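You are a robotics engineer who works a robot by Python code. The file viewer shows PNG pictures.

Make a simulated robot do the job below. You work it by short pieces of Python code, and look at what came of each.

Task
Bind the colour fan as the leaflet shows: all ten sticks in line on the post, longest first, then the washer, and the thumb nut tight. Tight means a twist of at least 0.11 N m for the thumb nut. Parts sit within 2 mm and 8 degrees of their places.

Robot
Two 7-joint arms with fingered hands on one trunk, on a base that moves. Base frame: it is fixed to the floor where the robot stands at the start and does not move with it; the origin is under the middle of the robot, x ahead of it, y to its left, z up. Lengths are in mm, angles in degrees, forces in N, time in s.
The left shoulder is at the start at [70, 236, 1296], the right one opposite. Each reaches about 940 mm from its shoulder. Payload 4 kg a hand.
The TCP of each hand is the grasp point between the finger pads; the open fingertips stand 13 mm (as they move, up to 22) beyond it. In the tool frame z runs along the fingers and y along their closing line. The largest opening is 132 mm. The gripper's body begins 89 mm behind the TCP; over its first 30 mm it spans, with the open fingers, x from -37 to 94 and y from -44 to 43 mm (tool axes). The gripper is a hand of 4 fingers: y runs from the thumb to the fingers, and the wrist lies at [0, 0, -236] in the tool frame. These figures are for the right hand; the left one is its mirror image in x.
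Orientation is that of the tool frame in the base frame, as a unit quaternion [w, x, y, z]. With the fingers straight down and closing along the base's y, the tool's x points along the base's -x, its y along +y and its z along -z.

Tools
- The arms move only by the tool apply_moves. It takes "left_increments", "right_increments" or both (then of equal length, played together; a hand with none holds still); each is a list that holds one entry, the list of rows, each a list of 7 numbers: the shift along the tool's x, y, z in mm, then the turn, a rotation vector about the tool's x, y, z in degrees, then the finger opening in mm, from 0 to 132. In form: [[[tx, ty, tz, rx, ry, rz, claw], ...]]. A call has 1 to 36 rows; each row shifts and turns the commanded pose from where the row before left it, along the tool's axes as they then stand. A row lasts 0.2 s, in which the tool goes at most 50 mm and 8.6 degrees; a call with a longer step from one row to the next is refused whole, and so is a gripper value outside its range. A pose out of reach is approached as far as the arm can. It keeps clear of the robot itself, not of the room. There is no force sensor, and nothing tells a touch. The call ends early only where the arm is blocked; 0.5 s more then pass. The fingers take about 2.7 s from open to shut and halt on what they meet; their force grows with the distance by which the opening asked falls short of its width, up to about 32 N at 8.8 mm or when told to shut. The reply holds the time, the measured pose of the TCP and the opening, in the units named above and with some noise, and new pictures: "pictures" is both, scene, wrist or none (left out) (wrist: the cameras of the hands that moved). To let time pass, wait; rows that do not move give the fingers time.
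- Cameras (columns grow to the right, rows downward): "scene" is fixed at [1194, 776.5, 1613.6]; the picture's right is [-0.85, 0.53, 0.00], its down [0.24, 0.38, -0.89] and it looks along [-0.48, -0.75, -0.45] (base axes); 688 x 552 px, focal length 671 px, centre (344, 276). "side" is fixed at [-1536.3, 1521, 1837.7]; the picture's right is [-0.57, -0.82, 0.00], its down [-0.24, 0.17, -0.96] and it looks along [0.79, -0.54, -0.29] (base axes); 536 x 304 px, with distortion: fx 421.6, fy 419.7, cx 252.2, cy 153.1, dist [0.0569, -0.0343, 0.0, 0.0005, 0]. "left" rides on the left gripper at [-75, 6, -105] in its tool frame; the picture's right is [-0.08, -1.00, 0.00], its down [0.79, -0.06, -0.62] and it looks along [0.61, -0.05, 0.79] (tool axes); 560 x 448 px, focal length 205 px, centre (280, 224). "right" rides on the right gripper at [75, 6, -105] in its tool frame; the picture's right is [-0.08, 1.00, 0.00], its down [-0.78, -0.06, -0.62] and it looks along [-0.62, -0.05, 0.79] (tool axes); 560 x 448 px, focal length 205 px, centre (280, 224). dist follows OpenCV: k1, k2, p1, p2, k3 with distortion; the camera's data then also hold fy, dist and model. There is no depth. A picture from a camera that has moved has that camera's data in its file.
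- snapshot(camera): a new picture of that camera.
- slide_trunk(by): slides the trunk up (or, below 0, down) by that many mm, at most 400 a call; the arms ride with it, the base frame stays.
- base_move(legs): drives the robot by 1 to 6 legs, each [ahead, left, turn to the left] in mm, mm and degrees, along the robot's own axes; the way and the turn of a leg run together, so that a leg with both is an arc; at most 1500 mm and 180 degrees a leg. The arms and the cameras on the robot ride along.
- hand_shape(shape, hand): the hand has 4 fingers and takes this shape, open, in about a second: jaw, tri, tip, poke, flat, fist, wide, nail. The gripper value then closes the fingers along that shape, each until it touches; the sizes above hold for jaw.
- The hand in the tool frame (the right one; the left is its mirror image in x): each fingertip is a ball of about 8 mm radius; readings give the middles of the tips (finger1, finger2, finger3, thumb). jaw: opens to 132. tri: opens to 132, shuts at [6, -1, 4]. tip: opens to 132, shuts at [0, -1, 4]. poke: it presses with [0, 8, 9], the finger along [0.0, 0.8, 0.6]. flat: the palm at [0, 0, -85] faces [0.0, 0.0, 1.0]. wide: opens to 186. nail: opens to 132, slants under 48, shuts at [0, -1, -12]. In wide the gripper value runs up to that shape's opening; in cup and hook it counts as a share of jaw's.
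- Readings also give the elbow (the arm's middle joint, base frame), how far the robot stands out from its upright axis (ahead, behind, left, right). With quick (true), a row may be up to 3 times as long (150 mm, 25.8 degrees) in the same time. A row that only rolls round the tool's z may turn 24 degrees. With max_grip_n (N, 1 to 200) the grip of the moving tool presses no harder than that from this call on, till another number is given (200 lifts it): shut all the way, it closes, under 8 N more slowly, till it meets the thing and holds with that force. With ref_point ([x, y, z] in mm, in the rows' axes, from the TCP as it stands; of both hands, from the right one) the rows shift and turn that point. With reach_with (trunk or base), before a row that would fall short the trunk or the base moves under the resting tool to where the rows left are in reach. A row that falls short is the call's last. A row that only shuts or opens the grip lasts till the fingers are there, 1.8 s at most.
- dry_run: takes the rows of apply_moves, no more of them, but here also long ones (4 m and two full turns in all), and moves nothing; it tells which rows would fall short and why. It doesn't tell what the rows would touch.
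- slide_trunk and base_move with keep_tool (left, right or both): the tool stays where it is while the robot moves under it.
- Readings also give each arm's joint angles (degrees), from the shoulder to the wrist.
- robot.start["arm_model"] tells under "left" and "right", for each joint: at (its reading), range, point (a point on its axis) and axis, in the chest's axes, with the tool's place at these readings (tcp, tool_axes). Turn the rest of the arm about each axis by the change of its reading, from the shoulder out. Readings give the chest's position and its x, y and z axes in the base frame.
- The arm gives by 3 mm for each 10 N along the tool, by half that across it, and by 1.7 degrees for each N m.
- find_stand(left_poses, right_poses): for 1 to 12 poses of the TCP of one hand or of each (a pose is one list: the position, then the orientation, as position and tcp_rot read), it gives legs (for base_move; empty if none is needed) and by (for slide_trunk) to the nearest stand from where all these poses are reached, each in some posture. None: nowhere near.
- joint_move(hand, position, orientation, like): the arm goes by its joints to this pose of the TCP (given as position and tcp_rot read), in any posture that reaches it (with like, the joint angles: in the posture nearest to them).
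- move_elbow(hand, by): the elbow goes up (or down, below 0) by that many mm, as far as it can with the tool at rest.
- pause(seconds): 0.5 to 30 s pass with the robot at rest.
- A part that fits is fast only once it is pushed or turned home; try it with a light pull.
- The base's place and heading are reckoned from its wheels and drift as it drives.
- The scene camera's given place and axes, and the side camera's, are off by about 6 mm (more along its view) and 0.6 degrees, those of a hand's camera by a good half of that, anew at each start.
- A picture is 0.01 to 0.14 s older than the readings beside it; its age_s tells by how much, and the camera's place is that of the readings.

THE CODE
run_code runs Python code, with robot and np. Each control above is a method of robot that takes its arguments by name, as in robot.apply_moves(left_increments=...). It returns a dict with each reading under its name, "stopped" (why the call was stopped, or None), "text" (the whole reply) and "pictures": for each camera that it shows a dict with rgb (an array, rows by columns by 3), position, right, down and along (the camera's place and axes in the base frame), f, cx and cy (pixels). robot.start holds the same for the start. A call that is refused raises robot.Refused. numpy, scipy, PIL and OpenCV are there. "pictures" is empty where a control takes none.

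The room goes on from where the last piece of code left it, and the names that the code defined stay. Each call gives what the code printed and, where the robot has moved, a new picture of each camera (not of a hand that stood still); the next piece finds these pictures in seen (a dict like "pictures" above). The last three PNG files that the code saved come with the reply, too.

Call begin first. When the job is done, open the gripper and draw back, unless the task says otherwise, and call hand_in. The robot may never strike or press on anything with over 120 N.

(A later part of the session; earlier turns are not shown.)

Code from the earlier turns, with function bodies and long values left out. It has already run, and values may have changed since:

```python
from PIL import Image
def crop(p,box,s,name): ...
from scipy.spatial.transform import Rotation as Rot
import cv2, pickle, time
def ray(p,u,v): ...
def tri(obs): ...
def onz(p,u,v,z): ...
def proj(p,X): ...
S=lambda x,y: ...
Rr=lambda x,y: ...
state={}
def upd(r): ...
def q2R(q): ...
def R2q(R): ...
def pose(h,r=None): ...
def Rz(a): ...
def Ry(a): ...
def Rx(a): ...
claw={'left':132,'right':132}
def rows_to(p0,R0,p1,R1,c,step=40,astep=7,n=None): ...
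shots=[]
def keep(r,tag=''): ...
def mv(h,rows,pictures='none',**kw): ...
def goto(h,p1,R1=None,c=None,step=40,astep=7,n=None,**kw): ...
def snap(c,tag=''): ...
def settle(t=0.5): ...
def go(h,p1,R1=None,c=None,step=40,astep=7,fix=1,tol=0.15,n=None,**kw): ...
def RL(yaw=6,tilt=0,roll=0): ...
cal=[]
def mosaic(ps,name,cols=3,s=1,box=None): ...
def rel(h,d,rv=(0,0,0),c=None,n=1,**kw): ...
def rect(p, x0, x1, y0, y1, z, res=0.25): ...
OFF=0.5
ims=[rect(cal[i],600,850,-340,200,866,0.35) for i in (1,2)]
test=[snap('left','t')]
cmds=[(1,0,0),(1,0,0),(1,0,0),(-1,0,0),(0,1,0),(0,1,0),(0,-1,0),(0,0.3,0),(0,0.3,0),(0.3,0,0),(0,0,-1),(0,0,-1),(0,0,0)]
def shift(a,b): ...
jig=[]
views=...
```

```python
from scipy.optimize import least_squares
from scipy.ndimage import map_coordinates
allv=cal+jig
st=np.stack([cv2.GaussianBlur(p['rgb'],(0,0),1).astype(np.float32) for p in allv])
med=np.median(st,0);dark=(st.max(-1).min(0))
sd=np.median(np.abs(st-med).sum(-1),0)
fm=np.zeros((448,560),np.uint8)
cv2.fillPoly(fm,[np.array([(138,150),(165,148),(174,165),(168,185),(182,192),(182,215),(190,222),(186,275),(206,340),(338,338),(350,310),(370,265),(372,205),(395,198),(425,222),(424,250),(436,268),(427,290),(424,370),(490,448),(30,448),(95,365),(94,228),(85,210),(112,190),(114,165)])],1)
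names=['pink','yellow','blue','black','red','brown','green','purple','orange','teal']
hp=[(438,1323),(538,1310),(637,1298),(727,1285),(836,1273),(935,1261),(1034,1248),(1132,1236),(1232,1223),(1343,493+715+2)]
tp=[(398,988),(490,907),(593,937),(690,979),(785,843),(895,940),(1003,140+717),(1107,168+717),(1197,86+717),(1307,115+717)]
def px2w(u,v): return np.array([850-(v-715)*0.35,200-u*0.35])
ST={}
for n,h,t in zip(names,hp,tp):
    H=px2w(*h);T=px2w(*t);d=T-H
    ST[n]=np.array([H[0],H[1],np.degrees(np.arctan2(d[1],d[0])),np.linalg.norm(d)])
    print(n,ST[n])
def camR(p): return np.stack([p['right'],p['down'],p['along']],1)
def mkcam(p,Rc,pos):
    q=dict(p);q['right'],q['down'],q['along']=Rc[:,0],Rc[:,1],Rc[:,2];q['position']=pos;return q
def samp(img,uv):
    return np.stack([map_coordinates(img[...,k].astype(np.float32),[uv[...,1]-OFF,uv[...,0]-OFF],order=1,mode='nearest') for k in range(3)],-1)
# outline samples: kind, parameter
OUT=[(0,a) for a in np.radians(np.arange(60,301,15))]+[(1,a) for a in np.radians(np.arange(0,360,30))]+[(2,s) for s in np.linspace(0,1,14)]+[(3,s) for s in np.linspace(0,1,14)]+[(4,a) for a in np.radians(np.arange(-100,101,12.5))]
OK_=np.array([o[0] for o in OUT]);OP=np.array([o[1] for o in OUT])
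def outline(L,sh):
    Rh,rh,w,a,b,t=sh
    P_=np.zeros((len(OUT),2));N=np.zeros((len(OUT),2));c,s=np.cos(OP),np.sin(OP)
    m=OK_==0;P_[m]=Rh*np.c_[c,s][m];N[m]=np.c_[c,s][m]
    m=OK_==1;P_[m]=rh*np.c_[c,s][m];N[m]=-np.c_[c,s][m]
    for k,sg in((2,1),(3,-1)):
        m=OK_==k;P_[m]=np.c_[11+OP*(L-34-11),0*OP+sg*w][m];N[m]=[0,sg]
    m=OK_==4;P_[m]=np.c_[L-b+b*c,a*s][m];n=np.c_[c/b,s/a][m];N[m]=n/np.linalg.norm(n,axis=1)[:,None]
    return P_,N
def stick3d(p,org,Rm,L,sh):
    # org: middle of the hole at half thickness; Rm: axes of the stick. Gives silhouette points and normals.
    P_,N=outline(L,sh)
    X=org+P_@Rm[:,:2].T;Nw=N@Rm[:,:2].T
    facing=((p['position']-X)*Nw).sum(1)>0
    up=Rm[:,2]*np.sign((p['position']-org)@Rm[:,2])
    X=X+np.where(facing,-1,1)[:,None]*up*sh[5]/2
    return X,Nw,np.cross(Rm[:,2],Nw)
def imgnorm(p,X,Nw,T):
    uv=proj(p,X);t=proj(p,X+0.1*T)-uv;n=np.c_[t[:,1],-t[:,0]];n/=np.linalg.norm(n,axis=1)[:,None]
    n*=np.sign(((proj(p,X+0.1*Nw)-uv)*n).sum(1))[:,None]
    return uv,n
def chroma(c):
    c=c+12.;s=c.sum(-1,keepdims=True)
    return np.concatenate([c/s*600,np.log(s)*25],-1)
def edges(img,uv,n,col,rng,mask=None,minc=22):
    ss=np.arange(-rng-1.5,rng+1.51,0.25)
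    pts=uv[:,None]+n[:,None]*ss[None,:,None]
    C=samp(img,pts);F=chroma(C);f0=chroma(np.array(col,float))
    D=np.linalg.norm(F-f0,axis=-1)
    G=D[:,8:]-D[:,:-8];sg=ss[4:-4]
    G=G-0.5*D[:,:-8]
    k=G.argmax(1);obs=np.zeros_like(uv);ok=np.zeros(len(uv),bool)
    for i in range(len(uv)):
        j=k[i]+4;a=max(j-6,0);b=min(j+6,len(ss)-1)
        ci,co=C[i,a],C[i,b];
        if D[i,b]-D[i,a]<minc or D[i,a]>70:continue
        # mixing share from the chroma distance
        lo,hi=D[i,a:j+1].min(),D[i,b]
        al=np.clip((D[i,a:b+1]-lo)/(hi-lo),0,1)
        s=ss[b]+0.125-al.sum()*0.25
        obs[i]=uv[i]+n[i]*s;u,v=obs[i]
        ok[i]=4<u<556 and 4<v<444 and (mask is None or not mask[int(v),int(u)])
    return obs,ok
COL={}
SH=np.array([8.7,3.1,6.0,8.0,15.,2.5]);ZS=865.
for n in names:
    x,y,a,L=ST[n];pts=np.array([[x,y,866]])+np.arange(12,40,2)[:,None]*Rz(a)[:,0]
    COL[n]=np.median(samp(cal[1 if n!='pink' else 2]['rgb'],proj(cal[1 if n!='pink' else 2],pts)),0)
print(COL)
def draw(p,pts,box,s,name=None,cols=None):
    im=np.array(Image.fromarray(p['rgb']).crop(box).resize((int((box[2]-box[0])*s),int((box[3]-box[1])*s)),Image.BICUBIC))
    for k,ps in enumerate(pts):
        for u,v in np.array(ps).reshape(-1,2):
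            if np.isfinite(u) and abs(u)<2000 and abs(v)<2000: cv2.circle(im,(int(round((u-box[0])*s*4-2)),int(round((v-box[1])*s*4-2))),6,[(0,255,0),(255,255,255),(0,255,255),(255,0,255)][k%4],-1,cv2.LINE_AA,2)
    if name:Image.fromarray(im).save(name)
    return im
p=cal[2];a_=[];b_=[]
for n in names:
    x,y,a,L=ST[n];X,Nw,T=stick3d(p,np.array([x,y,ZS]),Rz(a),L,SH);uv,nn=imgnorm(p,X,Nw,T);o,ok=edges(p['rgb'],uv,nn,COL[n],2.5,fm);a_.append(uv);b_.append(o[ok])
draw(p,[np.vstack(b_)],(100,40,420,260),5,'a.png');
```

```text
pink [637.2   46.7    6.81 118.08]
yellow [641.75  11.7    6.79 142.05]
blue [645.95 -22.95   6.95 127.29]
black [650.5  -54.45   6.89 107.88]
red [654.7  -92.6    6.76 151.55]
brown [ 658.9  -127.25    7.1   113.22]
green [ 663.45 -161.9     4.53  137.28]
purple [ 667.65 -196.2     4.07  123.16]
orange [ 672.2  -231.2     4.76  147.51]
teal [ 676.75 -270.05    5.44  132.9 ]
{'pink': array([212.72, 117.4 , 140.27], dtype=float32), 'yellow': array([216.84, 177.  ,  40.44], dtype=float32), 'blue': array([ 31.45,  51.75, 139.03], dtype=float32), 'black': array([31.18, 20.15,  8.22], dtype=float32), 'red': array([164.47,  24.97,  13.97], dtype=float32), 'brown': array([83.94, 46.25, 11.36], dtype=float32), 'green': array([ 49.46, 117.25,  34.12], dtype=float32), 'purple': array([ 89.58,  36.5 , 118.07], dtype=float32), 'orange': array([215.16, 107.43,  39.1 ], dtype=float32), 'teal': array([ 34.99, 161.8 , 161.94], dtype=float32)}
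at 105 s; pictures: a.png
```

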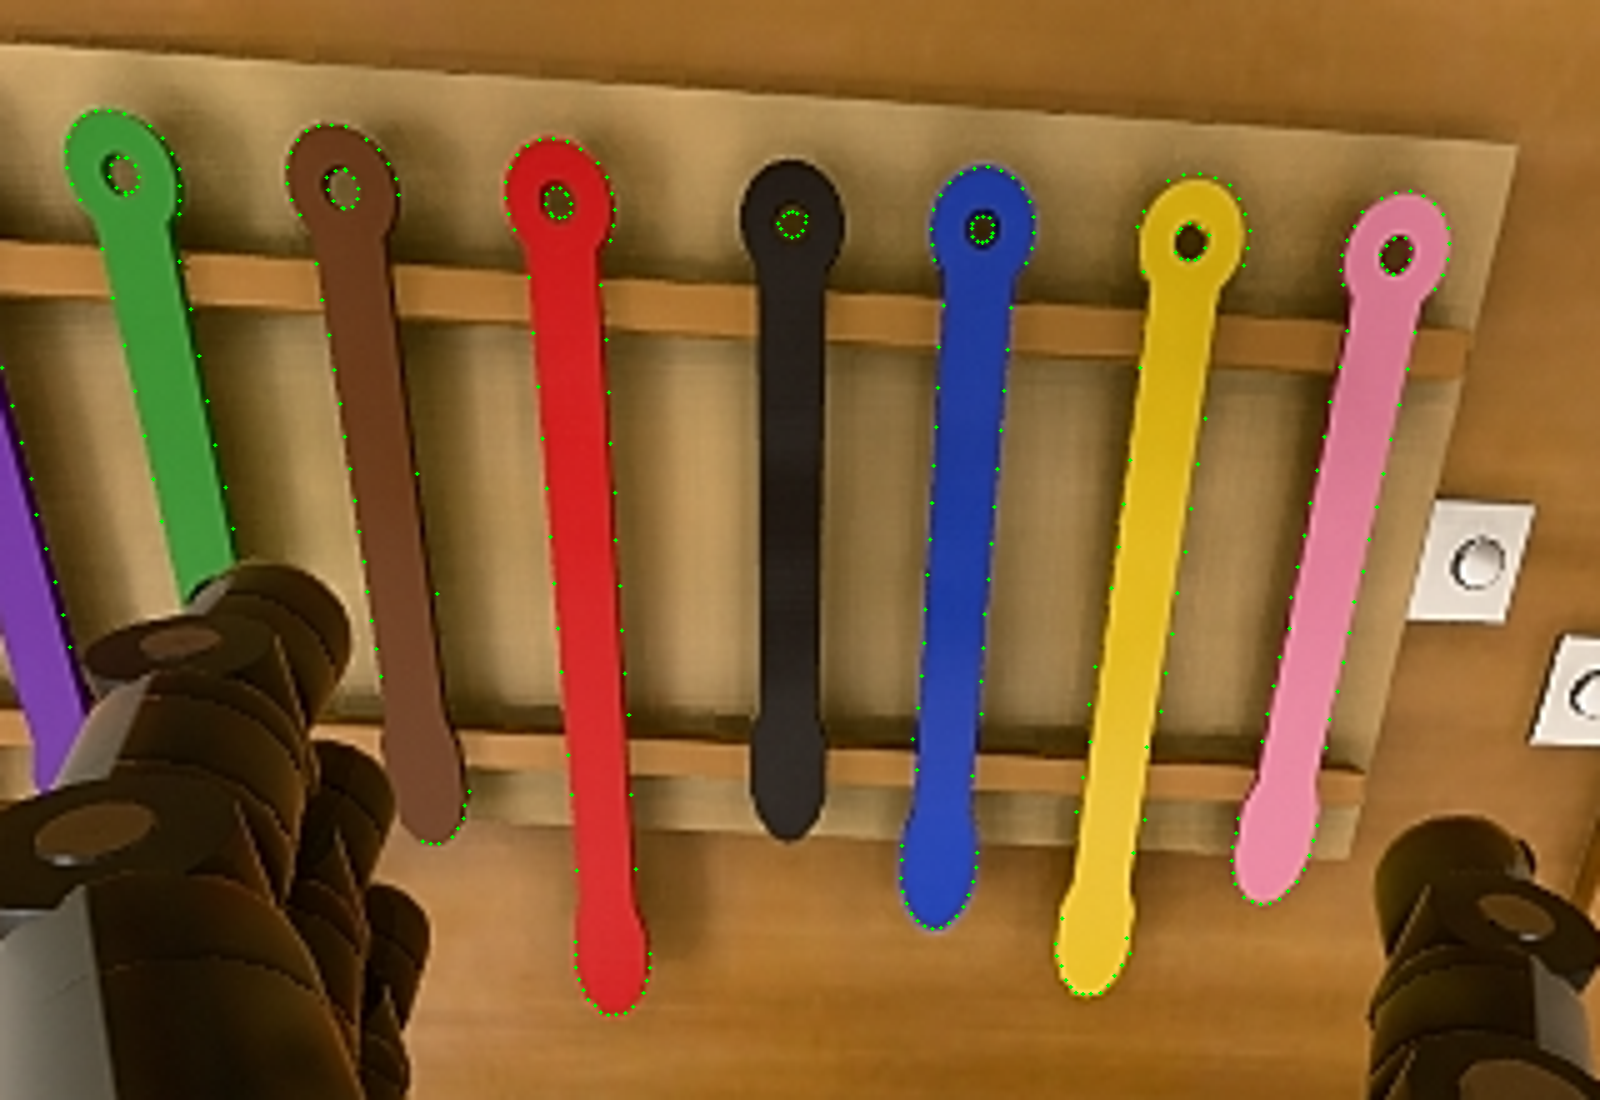

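```python
COL['black']=np.array([38,32,29.]);COL['brown']=np.array([100,53,30.]);COL['red']=np.array([205,25,24.]);COL['blue']=np.array([33,57,165.]);COL['green']=np.array([55,140,45.])
# nominal mount
Rm_all=[p['R'].T@camR(p) for p in allv];RM0=Rot.from_matrix(np.array(Rm_all)).mean().as_matrix()
TM0=np.mean([p['R'].T@(p['position']-p['tcp']) for p in shots if p['cam']=='left'],0)
print(RM0,TM0,np.std([Rot.from_matrix(RM0.T@r).as_rotvec(degrees=True) for r in Rm_all],0))
TM0=np.array([-74.2,7.2,-104.5]) if False else TM0
def rv2R(v): return Rot.from_rotvec(v,degrees=True).as_matrix()
def toolmeas(p):
    Rc=camR(p);Rt=Rot.from_matrix(np.array([p['R'],Rc@RM0.T])).mean().as_matrix()
    return 0.5*(p['tcp']+p['position']-Rt@TM0),Rt
HE=np.zeros(6)
def camfrom(p,pt,Rt,he=None):
    he=HE if he is None else he
    return mkcam(p,Rt@rv2R(he[3:])@RM0,pt+Rt@(TM0+he[:3]))
TM=[toolmeas(p) for p in allv];DV=np.zeros((len(allv),6));BI=np.zeros(10);ZP=np.array([865.,0,0]);FS=np.zeros(3)
def viewcam(i,DV,he,FS=None):
    pt,Rt=TM[i];c=camfrom(allv[i],pt+DV[i,:3],rv2R(DV[i,3:])@Rt,he)
    return c
def stickpose(s,ZP):
    org=np.array([s[0],s[1],ZP[0]+ZP[1]*(s[0]-700)/1000+ZP[2]*(s[1]+100)/1000])
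    return org,rv2R(np.degrees([ZP[2]/1000,-ZP[1]/1000,0]))@Rz(s[2])
def pack(): return np.r_[HE,ZP,SH,BI,np.concatenate([ST[n] for n in names]),DV.ravel()]
def unpack(x): return x[:6],x[6:9],x[9:15],x[15:25],x[25:65].reshape(10,4),x[65:].reshape(-1,6)
from scipy.sparse import lil_matrix
def run_ba(rng):
    global HE,ZP,SH,BI,DV
    obs=[]
    for i,p in enumerate(allv):
        c=viewcam(i,DV,HE)
        for k,n in enumerate(names):
            org,Rm=stickpose(ST[n],ZP);X,Nw,T=stick3d(c,org,Rm,ST[n][3],SH)
            if ((X-c['position'])@c['along']).min()<20:continue
            uv,nn=imgnorm(c,X,Nw,T);o,ok=edges(p['rgb'],uv,nn,COL[n],rng,fm);ok&=OK_!=1
            if ok.sum()>12:obs.append((i,k,o[ok],nn[ok],ok))
    def f(x):
        he,zp,sh,bi,st,dv=unpack(x);cs=[viewcam(i,dv,he) for i in range(len(allv))];res=[]
        sp=[stickpose(s,zp) for s in st]
        for i,k,o,nn,ok in obs:
            X,_,_=stick3d(cs[i],*sp[k],st[k,3],sh)
            res.append((((o-proj(cs[i],X[ok]))*nn).sum(1)-bi[k])/0.6)
        res+= [(dv/np.array([.5,.5,.5,.06,.06,.06])).ravel(),he/np.array([3,3,3,.4,.4,.4]),bi/0.3,[(sh[1]-3.1)]]
        return np.concatenate(res)
    x0=pack();m=len(f(x0));Sp=lil_matrix((m,len(x0)),dtype=int);r0=0
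    for i,k,o,nn,ok in obs:
        sl=slice(r0,r0+len(o));Sp[sl,:15]=1;Sp[sl,15+k]=1;Sp[sl,25+4*k:29+4*k]=1;Sp[sl,65+6*i:71+6*i]=1;r0+=len(o)
    ne=r0
    for j in range(DV.size):Sp[r0+j,65+j]=1
    r0+=DV.size
    for j in range(6):Sp[r0+j,j]=1
    for j in range(10):Sp[r0+6+j,15+j]=1
    Sp[r0+16,10]=1
    from scipy.optimize._numdiff import approx_derivative,group_columns
    g=group_columns(Sp);x=x0
    for it in range(3):
        r=f(x);J=approx_derivative(f,x,method='2-point',abs_step=1e-4,sparsity=(Sp,g),f0=r).toarray()
        w=np.ones(m);w[:ne]=1/(1+(r[:ne]/1.0)**2)
        H=J.T@(J*w[:,None]);x=x-np.linalg.solve(H+1e-6*np.eye(len(x)),J.T@(w*r))
    HE,ZP,SH,BI,st,DV=[a.copy() for a in unpack(x)]
    for k,n in enumerate(names):ST[n]=st[k].copy()
    r=f(x);print('med',np.median(np.abs(r[:ne]))*0.6,ne,'HE',HE,'sd',np.sqrt(np.diag(np.linalg.inv(H)))[:9],'ZP',ZP,'SH',SH)
t0=time.time()
for rng in (4,3,2,1.5): run_ba(rng)
print(time.time()-t0,BI);print(DV)
for n in names:print(n,ST[n])
```

```text
[[-0.08  0.78  0.62]
 [-1.   -0.06 -0.05]
 [ 0.   -0.62  0.79]] [ -74.22    6.27 -104.31] [0.08 0.08 0.07]
med 0.2086665202534746 5676 HE [-2.28 -1.31 -3.19 -0.26  0.44 -0.06] sd [0.29 0.28 0.7  0.04 0.04 0.06 0.67 0.98 1.11] ZP [864.84  -0.47  -0.26] SH [ 8.71  3.1   5.86  7.98 14.69  1.5 ]
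med 0.17757865937708117 6209 HE [-2.65 -1.17 -4.37 -0.26  0.42 -0.12] sd [0.24 0.24 0.63 0.04 0.04 0.05 0.63 0.86 0.95] ZP [865.37   0.45   0.98] SH [ 8.83  3.1   5.88  7.97 14.86  1.59]
med 0.1730885517186678 6190 HE [-2.61 -1.16 -4.64 -0.25  0.42 -0.12] sd [0.24 0.24 0.64 0.04 0.04 0.05 0.63 0.86 0.95] ZP [865.55   0.56   1.32] SH [ 8.85  3.1   5.89  7.97 14.7   1.59]
med 0.17119597566599673 6177 HE [-2.6  -1.15 -4.55 -0.25  0.42 -0.14] sd [0.24 0.24 0.63 0.04 0.04 0.05 0.63 0.87 0.95] ZP [865.45   0.55   1.32] SH [ 8.85  3.1   5.89  7.96 14.58  1.61]
29.30980658531189 [ 0.23  0.31  0.15 -1.41  0.07 -0.05 -0.04  0.26  0.47  0.07]
[[ 0.36  0.56  0.22 -0.03 -0.02  0.01]
 [ 0.33  0.67 -0.16 -0.07 -0.02 -0.  ]
 [ 0.25 -0.04  0.38  0.06 -0.02  0.02]
 [-0.55 -0.3  -0.1   0.04 -0.01  0.03]
 [-0.43 -0.1  -0.   -0.04 -0.01 -0.01]
 [ 0.04  0.36  0.21  0.01  0.02 -0.01]
 [-0.18 -0.04 -0.14 -0.03  0.    0.01]
 [ 0.11 -0.76 -0.26 -0.04 -0.02 -0.02]
 [-0.01  0.23 -0.    0.05 -0.01 -0.01]
 [-0.19 -0.59  0.61 -0.06 -0.02  0.02]
 [ 0.21 -0.36 -0.52  0.08  0.08  0.05]
 [-0.45 -0.26  0.1  -0.01  0.02 -0.05]
 [ 0.53  0.18 -0.11  0.   -0.01  0.01]
 [ 0.08 -0.08  0.33 -0.02  0.01 -0.02]
 [-0.37 -0.51 -0.19  0.    0.02 -0.01]
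 [-0.15  0.52 -0.4  -0.   -0.   -0.04]
 [ 0.18  0.32 -0.11  0.07  0.02 -0.01]
 [ 0.24  0.18  0.14 -0.   -0.01 -0.01]]
pink [636.48  49.19   7.37 121.68]
yellow [640.4   14.05   7.2  146.24]
blue [645.77 -22.12   7.35 130.54]
black [650.82 -54.2    7.32 111.01]
red [654.82 -93.28   7.32 156.08]
brown [ 659.52 -129.03    7.4   116.11]
green [ 664.12 -164.49    7.29  140.67]
purple [ 668.84 -200.25    7.31  126.03]
orange [ 673.34 -235.89    7.4   150.94]
teal [ 677.85 -269.77    5.47  135.65]
at 105 s; pictures: none, as the robot has not moved
```

```python
VC=[viewcam(i,DV,HE) for i in range(len(allv))]
def around(c,X,r=30,s=6,pts=()):
    u,v=proj(c,X);box=(int(u-r),int(v-r),int(u-r)+2*r,int(v-r)+2*r)
    return draw(c,[proj(c,np.array(q)) for q in pts],box,s),box
def grid(ims,name,cols):
    h=max(i.shape[0] for i in ims);w=max(i.shape[1] for i in ims);rows=(len(ims)+cols-1)//cols
    M=np.zeros((h*rows,w*cols,3),np.uint8)
    for i,im in enumerate(ims):M[(i//cols)*h:(i//cols)*h+im.shape[0],(i%cols)*w:(i%cols)*w+im.shape[1]]=im
    Image.fromarray(M).save(name)
sel=[2,3,10,11,12,13,14,15,16,17]
out=[around(VC[i],[620,160,882],35,6) for i in sel]
grid([o[0] for o in out],'a.png',4);print([(i,o[1]) for i,o in zip(sel,out)])
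out2=[around(VC[i],[696,170,878],35,6) for i in sel]
grid([o[0] for o in out2],'b.png',4);print([(i,o[1]) for i,o in zip(sel,out2)])
```

```text
[(2, (490, 57, 560, 127)), (3, (511, 80, 581, 150)), (10, (309, 67, 379, 137)), (11, (257, 78, 327, 148)), (12, (249, 72, 319, 142)), (13, (259, 60, 329, 130)), (14, (259, 96, 329, 166)), (15, (230, 84, 300, 154)), (16, (196, 98, 266, 168)), (17, (292, 125, 362, 195))]
[(2, (444, 150, 514, 220)), (3, (439, 166, 509, 236)), (10, (292, 156, 362, 226)), (11, (249, 170, 319, 240)), (12, (245, 167, 315, 237)), (13, (250, 137, 320, 207)), (14, (203, 158, 273, 228)), (15, (295, 146, 365, 216)), (16, (295, 91, 365, 161)), (17, (205, 142, 275, 212))]
at 105 s; pictures: a.png, b.png
```

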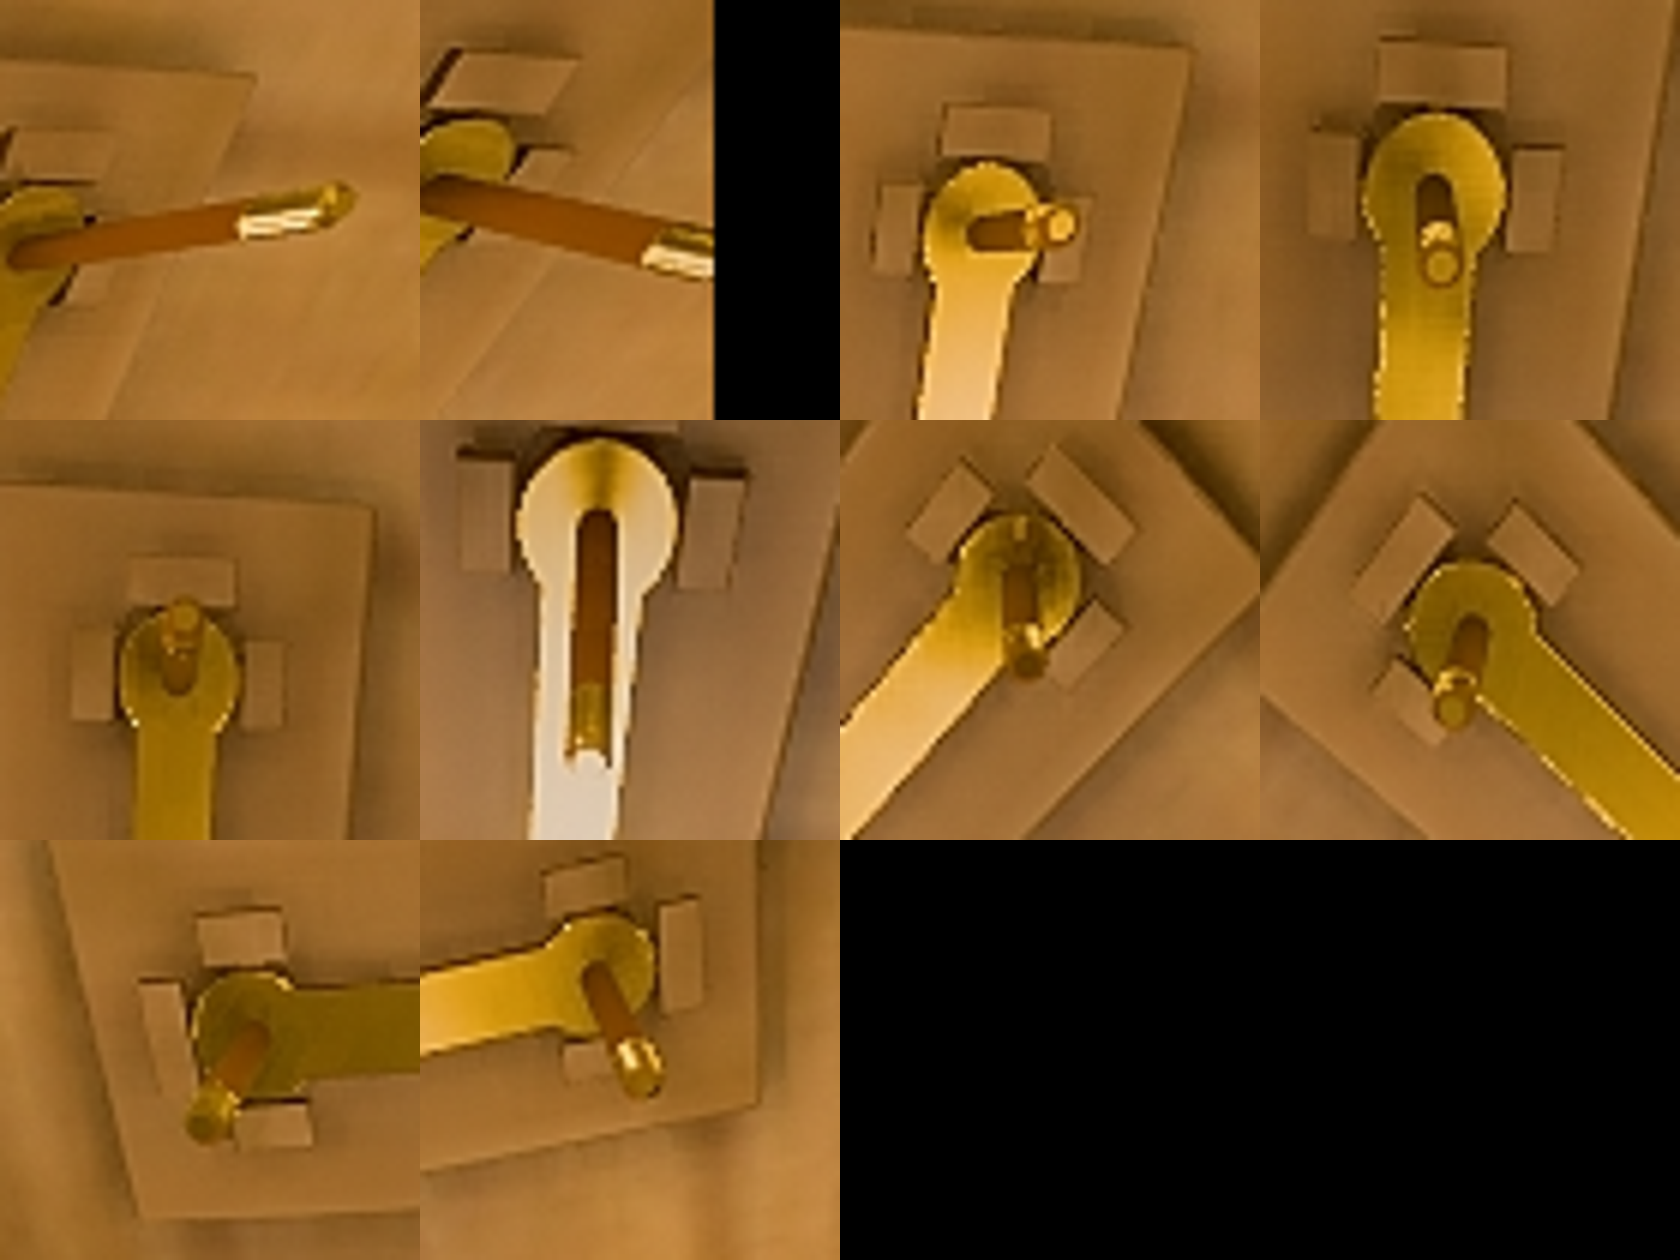

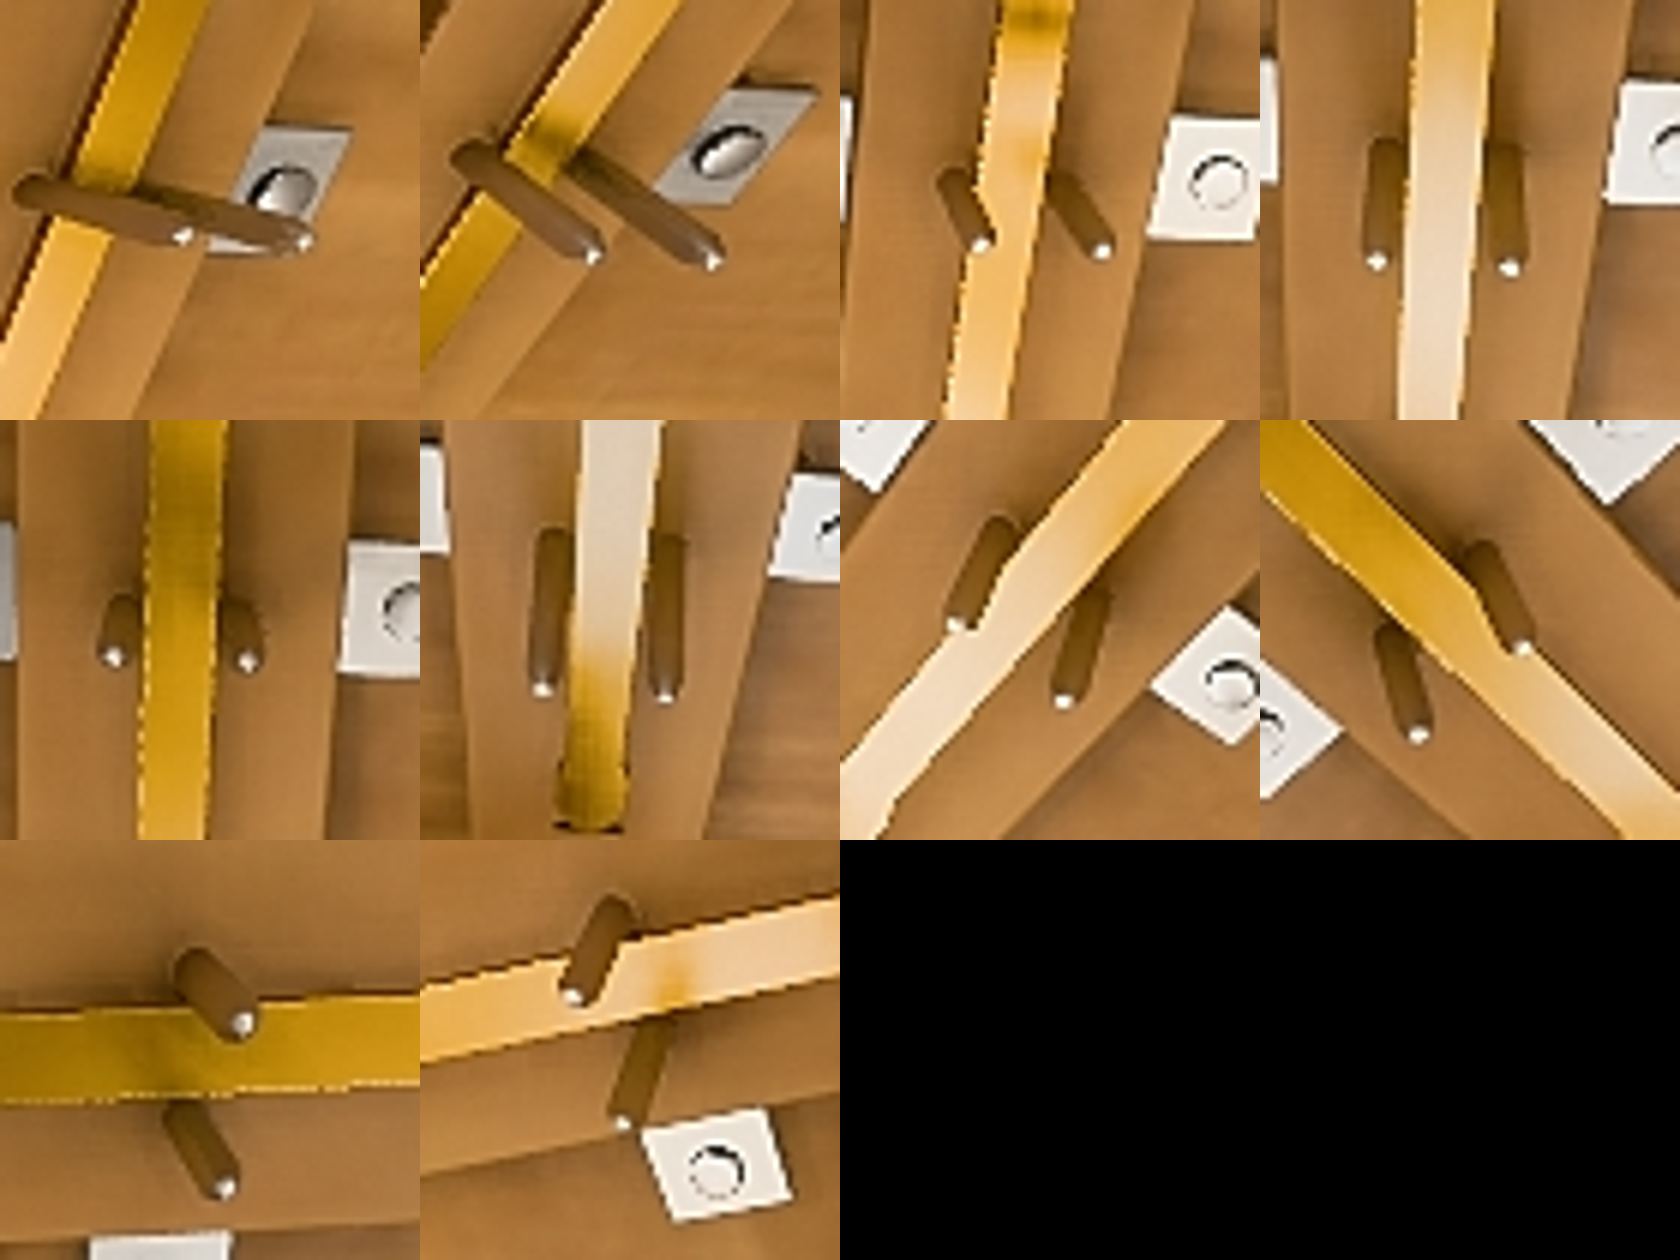

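```python
def tpick(out,d):
    obs=[]
    for i,(x,y) in d.items():
        b=out[sel.index(i)][1];obs.append((VC[i],b[0]+x/6,b[1]+y/6))
    return tri(obs)
POST,e=tpick(out,{2:(338,200),10:(221,224),11:(181,264),12:(184,196),13:(170,348),14:(188,242),15:(193,289),16:(206,284),17:(224,240)});print('top',POST,e)
PB,e=tpick(out,{10:(143,228),11:(175,188),12:(179,254),13:(177,104),14:(179,160),15:(212,208),16:(251,196),17:(175,134)});print('base',PB,e)
PIN1,e=tpick(out2,{2:(183,235),3:(174,255),10:(142,243),11:(117,260),12:(114,235),13:(122,268),14:(117,204),15:(158,314),16:(226,346),17:(155,155)});print(PIN1,e)
PIN2,e=tpick(out2,{2:(303,241),3:(292,259),10:(263,250),11:(250,267),12:(248,241),13:(245,274),14:(224,280),15:(263,227),16:(243,184),17:(203,283)});print(PIN2,e)
m=(PIN1+PIN2)/2-POST;print(np.linalg.norm(PIN1-PIN2),np.linalg.norm(m[:2]),np.degrees(np.arctan2(m[1],m[0])))
go('left',[670,100,1000],RL(7.3,0),fix=0)
shp=[]
for s in ('tip','tri','nail','jaw'):
    r=upd(robot.hand_shape(shape=s,hand='left'));claw['left']=132
    mv('left',[[0,0,0,0,0,0,20]]);settle();p=snap('left',s);shp.append(p);print(s,state['left_gripper_width'],state['left_fingertips'])
    if s=='tip': sc=robot.snapshot(camera='scene')['pictures']['scene']
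    mv('left',[[0,0,0,0,0,0,12]]);settle();print(s,state['left_gripper_width'],state['left_fingertips'])
mosaic(shp,'a.png',2,1.5)
crop(sc,(340,280,480,450),6,'b.png')
```

```text
top [622.35 156.35 900.24] [0.4, 0.2, 0.1, 0.3, 0.4, 0.0, 0.1, 0.3, 0.3]
base [621.86 156.33 860.08] [0.1, 0.1, 0.2, 0.1, 0.4, 0.2, 0.6, 0.3]
[699.15 156.33 888.94] [0.1, 0.2, 0.2, 0.2, 0.3, 0.1, 0.1, 0.2, 0.3, 0.2]
[696.78 175.66 888.76] [0.0, 0.2, 0.3, 0.2, 0.2, 0.4, 0.4, 0.2, 0.3, 0.4]
19.469130859547402 76.22744055528909 7.268479389606788
tip 19.9 [[-22.3, 99.1, -9.0], [0.3, 17.8, 4.9], [22.8, 98.8, -9.2], [0.1, -20.0, 2.5]]
tip 12.6 [[-22.7, 103.5, -11.4], [0.0, 13.9, 5.5], [23.8, 103.0, -11.3], [0.6, -14.6, 2.7]]
tri 20.1 [[-22.8, 17.9, 4.8], [-0.2, 18.2, 5.1], [23.2, 100.9, -11.2], [0.3, -19.3, 3.7]]
tri 12.3 [[-22.9, 12.7, 4.8], [-0.6, 14.0, 5.2], [23.0, 102.2, -12.3], [-0.6, -14.3, 2.4]]
nail 20.0 [[-23.0, 101.2, -10.2], [-0.6, 18.4, -11.3], [23.4, 101.5, -11.4], [0.1, -19.3, -11.5]]
nail 12.2 [[-22.5, 99.4, -8.4], [0.1, 14.0, -10.9], [22.8, 102.1, -12.0], [0.1, -16.3, -11.8]]
jaw 21.3 [[-23.4, 18.2, 5.1], [0.7, 17.6, 4.4], [23.0, 17.9, 4.8], [0.7, -20.0, 2.9]]
jaw 12.5 [[-22.3, 13.5, 4.6], [-0.1, 14.1, 5.0], [22.5, 14.1, 4.9], [-0.1, -17.1, 3.8]]
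at 133 s; pictures: scene, left, side, a.png, b.png
```

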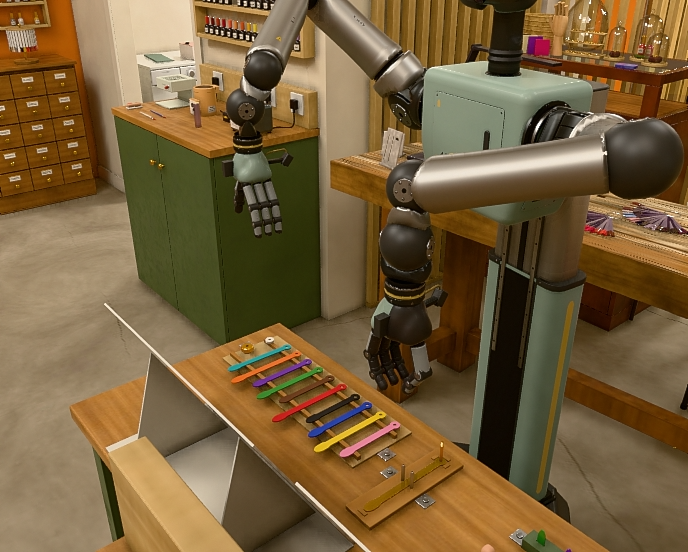

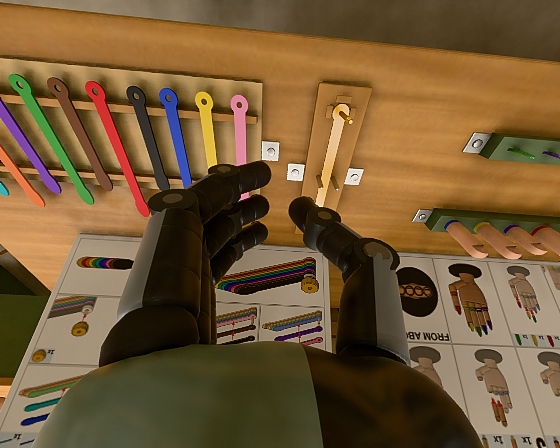

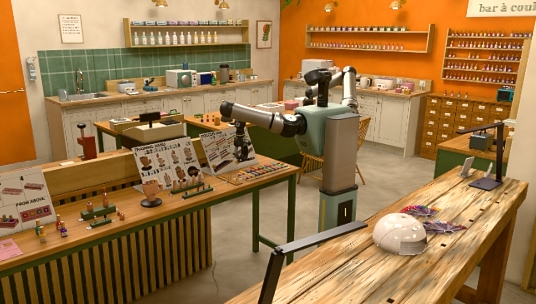

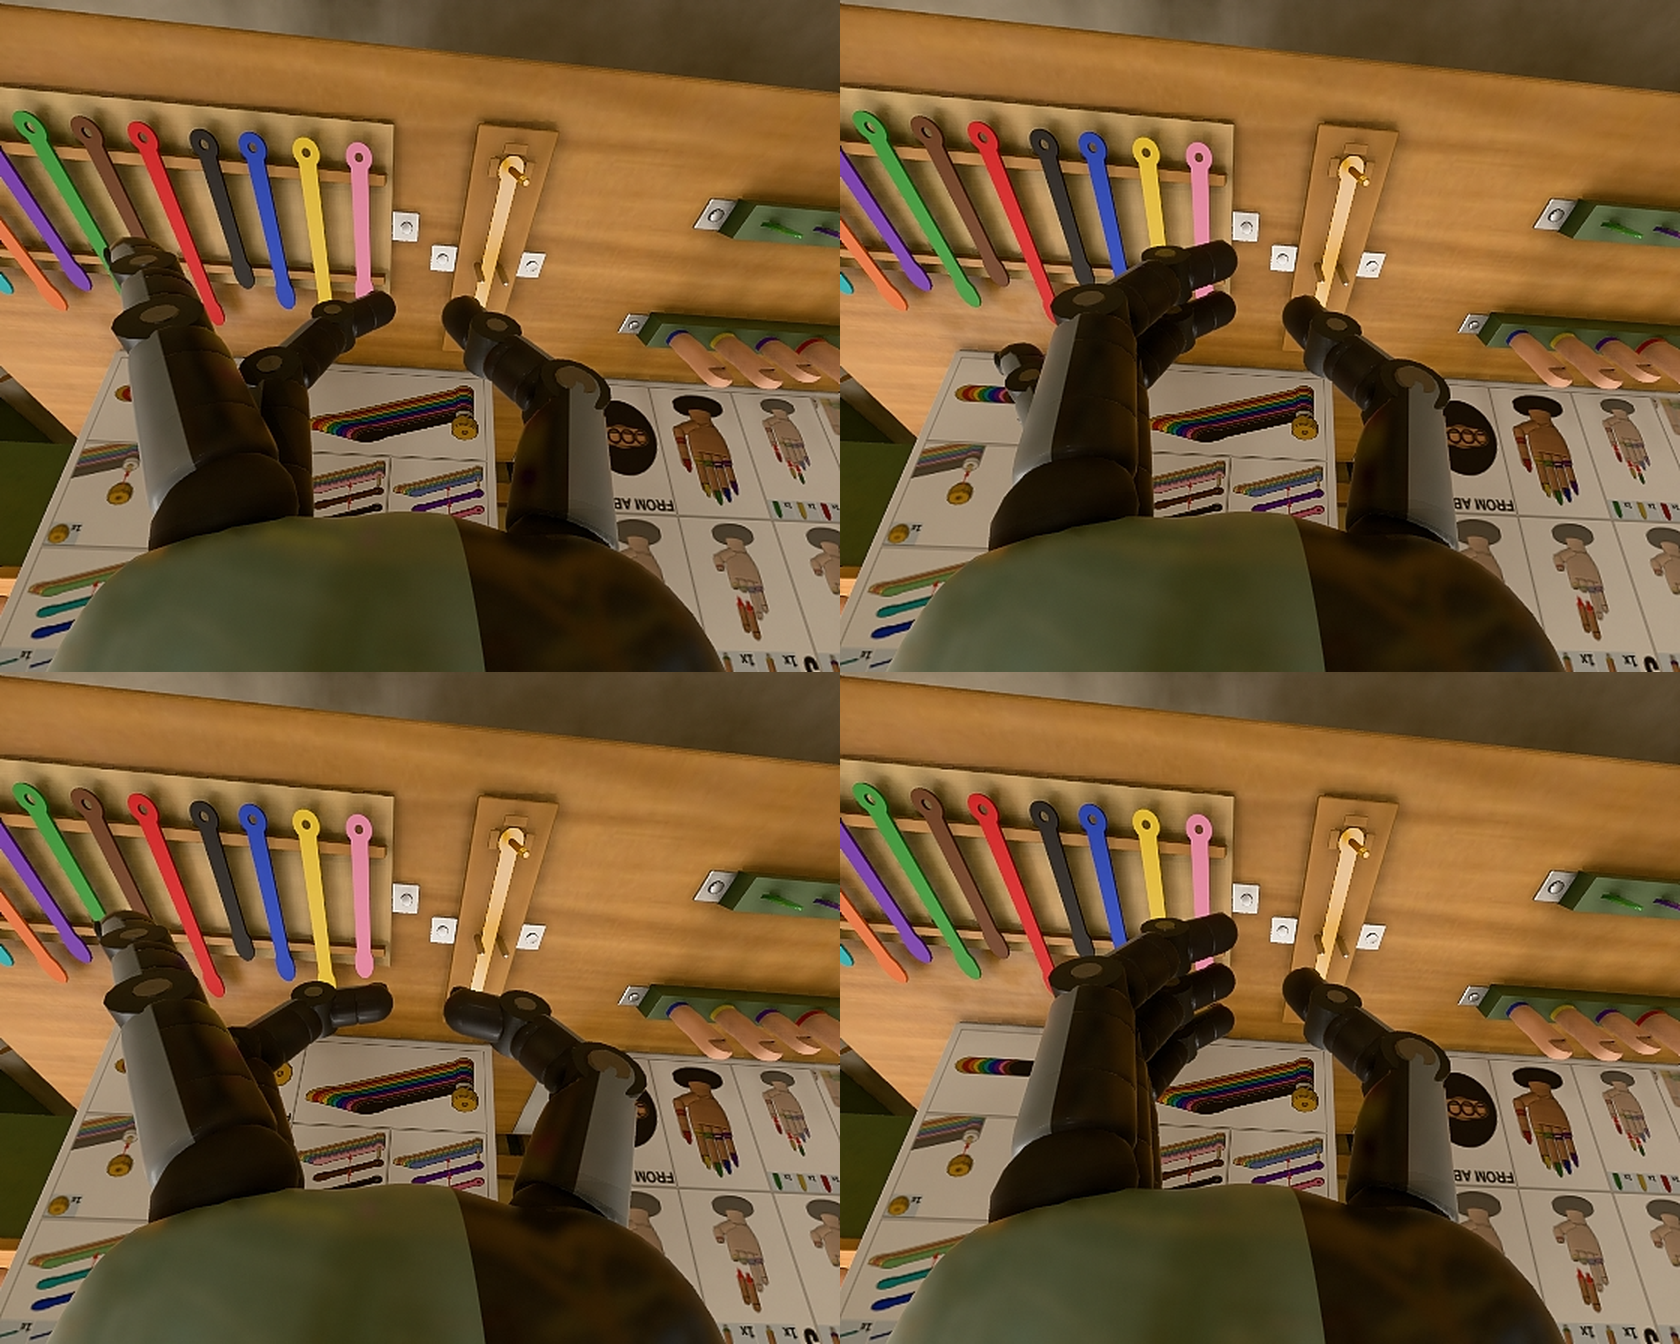

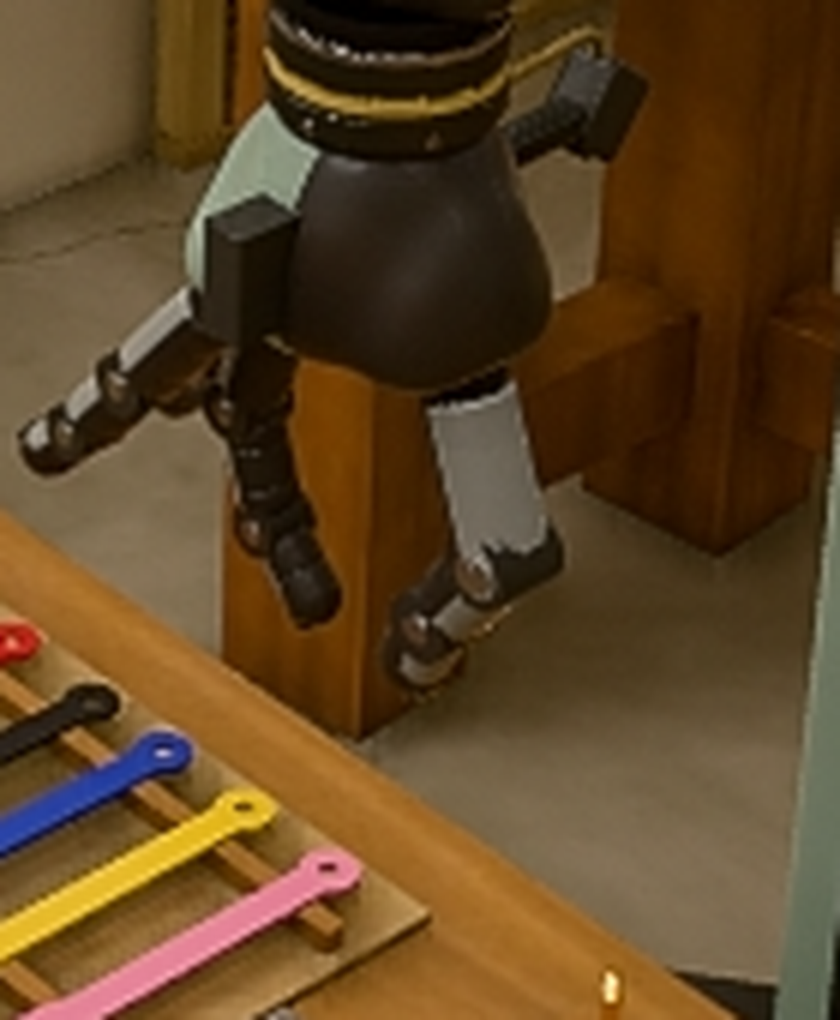

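```python
YAW=7.3;A=Rz(YAW);O=np.array([622.1,156.35,0])
def J2W(q): return O+np.array(q,float)@A.T
def W2J(X): return (np.array(X,float)-O)@A
def rectJ(p,x0,x1,y0,y1,z,res=0.25,img=None):
    xs=np.arange(x1,x0,-res)-res/2;ys=np.arange(y1,y0,-res)-res/2
    X,Y=np.meshgrid(xs,ys,indexing='ij')
    uv=proj(p,J2W(np.stack([X,Y,np.full_like(X,z)],-1))).astype(np.float32)
    return cv2.remap(p['rgb'] if img is None else img,uv[...,0]-OFF,uv[...,1]-OFF,cv2.INTER_CUBIC)
for n in names: print(n,W2J([ST[n][0],ST[n][1],865.5]))
# camera origin in the tool frame, finger joints
CT=TM0+HE[:3];CR=rv2R(HE[3:])@RM0
tcam=mkcam(shp[0],CR,CT);print(CT)
def onx(u,v,x):
    o,d=ray(tcam,u,v);return o+d*(x-o[0])/d[0]
for n,uv,x in [('f ball',(375,311),0),('t ball',(462,316),0),('f dip',(332,309),-9.5),('f pip',(263,363),-10.5),('t dip',(497,324),-9.5),('t pip',(573,378),-10.5)]:
    print(n,onx(uv[0]/1.5,uv[1]/1.5,x))
print(proj(tcam,np.array([[0,18,5],[0,-19.7,3]]))*1.5)
ims=[rectJ(VC[i],-45,190,-150,50,856,0.35) for i in (2,10,12,13,16,17)]
grid(ims,'a.png',3)
draw(shp[0],[proj(tcam,np.array([[0,18,5],[0,-19.7,3]])+8*np.array([[np.cos(a)*0.83,np.sin(a),-np.cos(a)*0.56]])) for a in np.linspace(0,6.28,30)],(200,170,360,260),9,'b.png');
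```

```text
pink [   0.65 -108.11  865.5 ]
yellow [   0.07 -143.48  865.5 ]
blue [   0.8  -180.03  865.5 ]
black [   1.73 -212.49  865.5 ]
red [   0.74 -251.77  865.5 ]
brown [   0.86 -287.82  865.5 ]
green [   0.91 -323.58  865.5 ]
purple [   1.05 -359.65  865.5 ]
orange [   0.99 -395.58  865.5 ]
teal [   1.16 -429.75  865.5 ]
[ -76.82    5.12 -108.86]
f ball [ 0.   19.39  3.54]
t ball [  0.   -19.22   4.34]
f dip [ -9.5   33.84 -11.01]
f pip [-10.5   46.68 -42.93]
t dip [ -9.5  -29.37 -13.45]
t pip [-10.5  -47.92 -41.29]
[[378.54 309.37]
 [463.39 317.8 ]]
at 133 s; pictures: a.png, b.png
```

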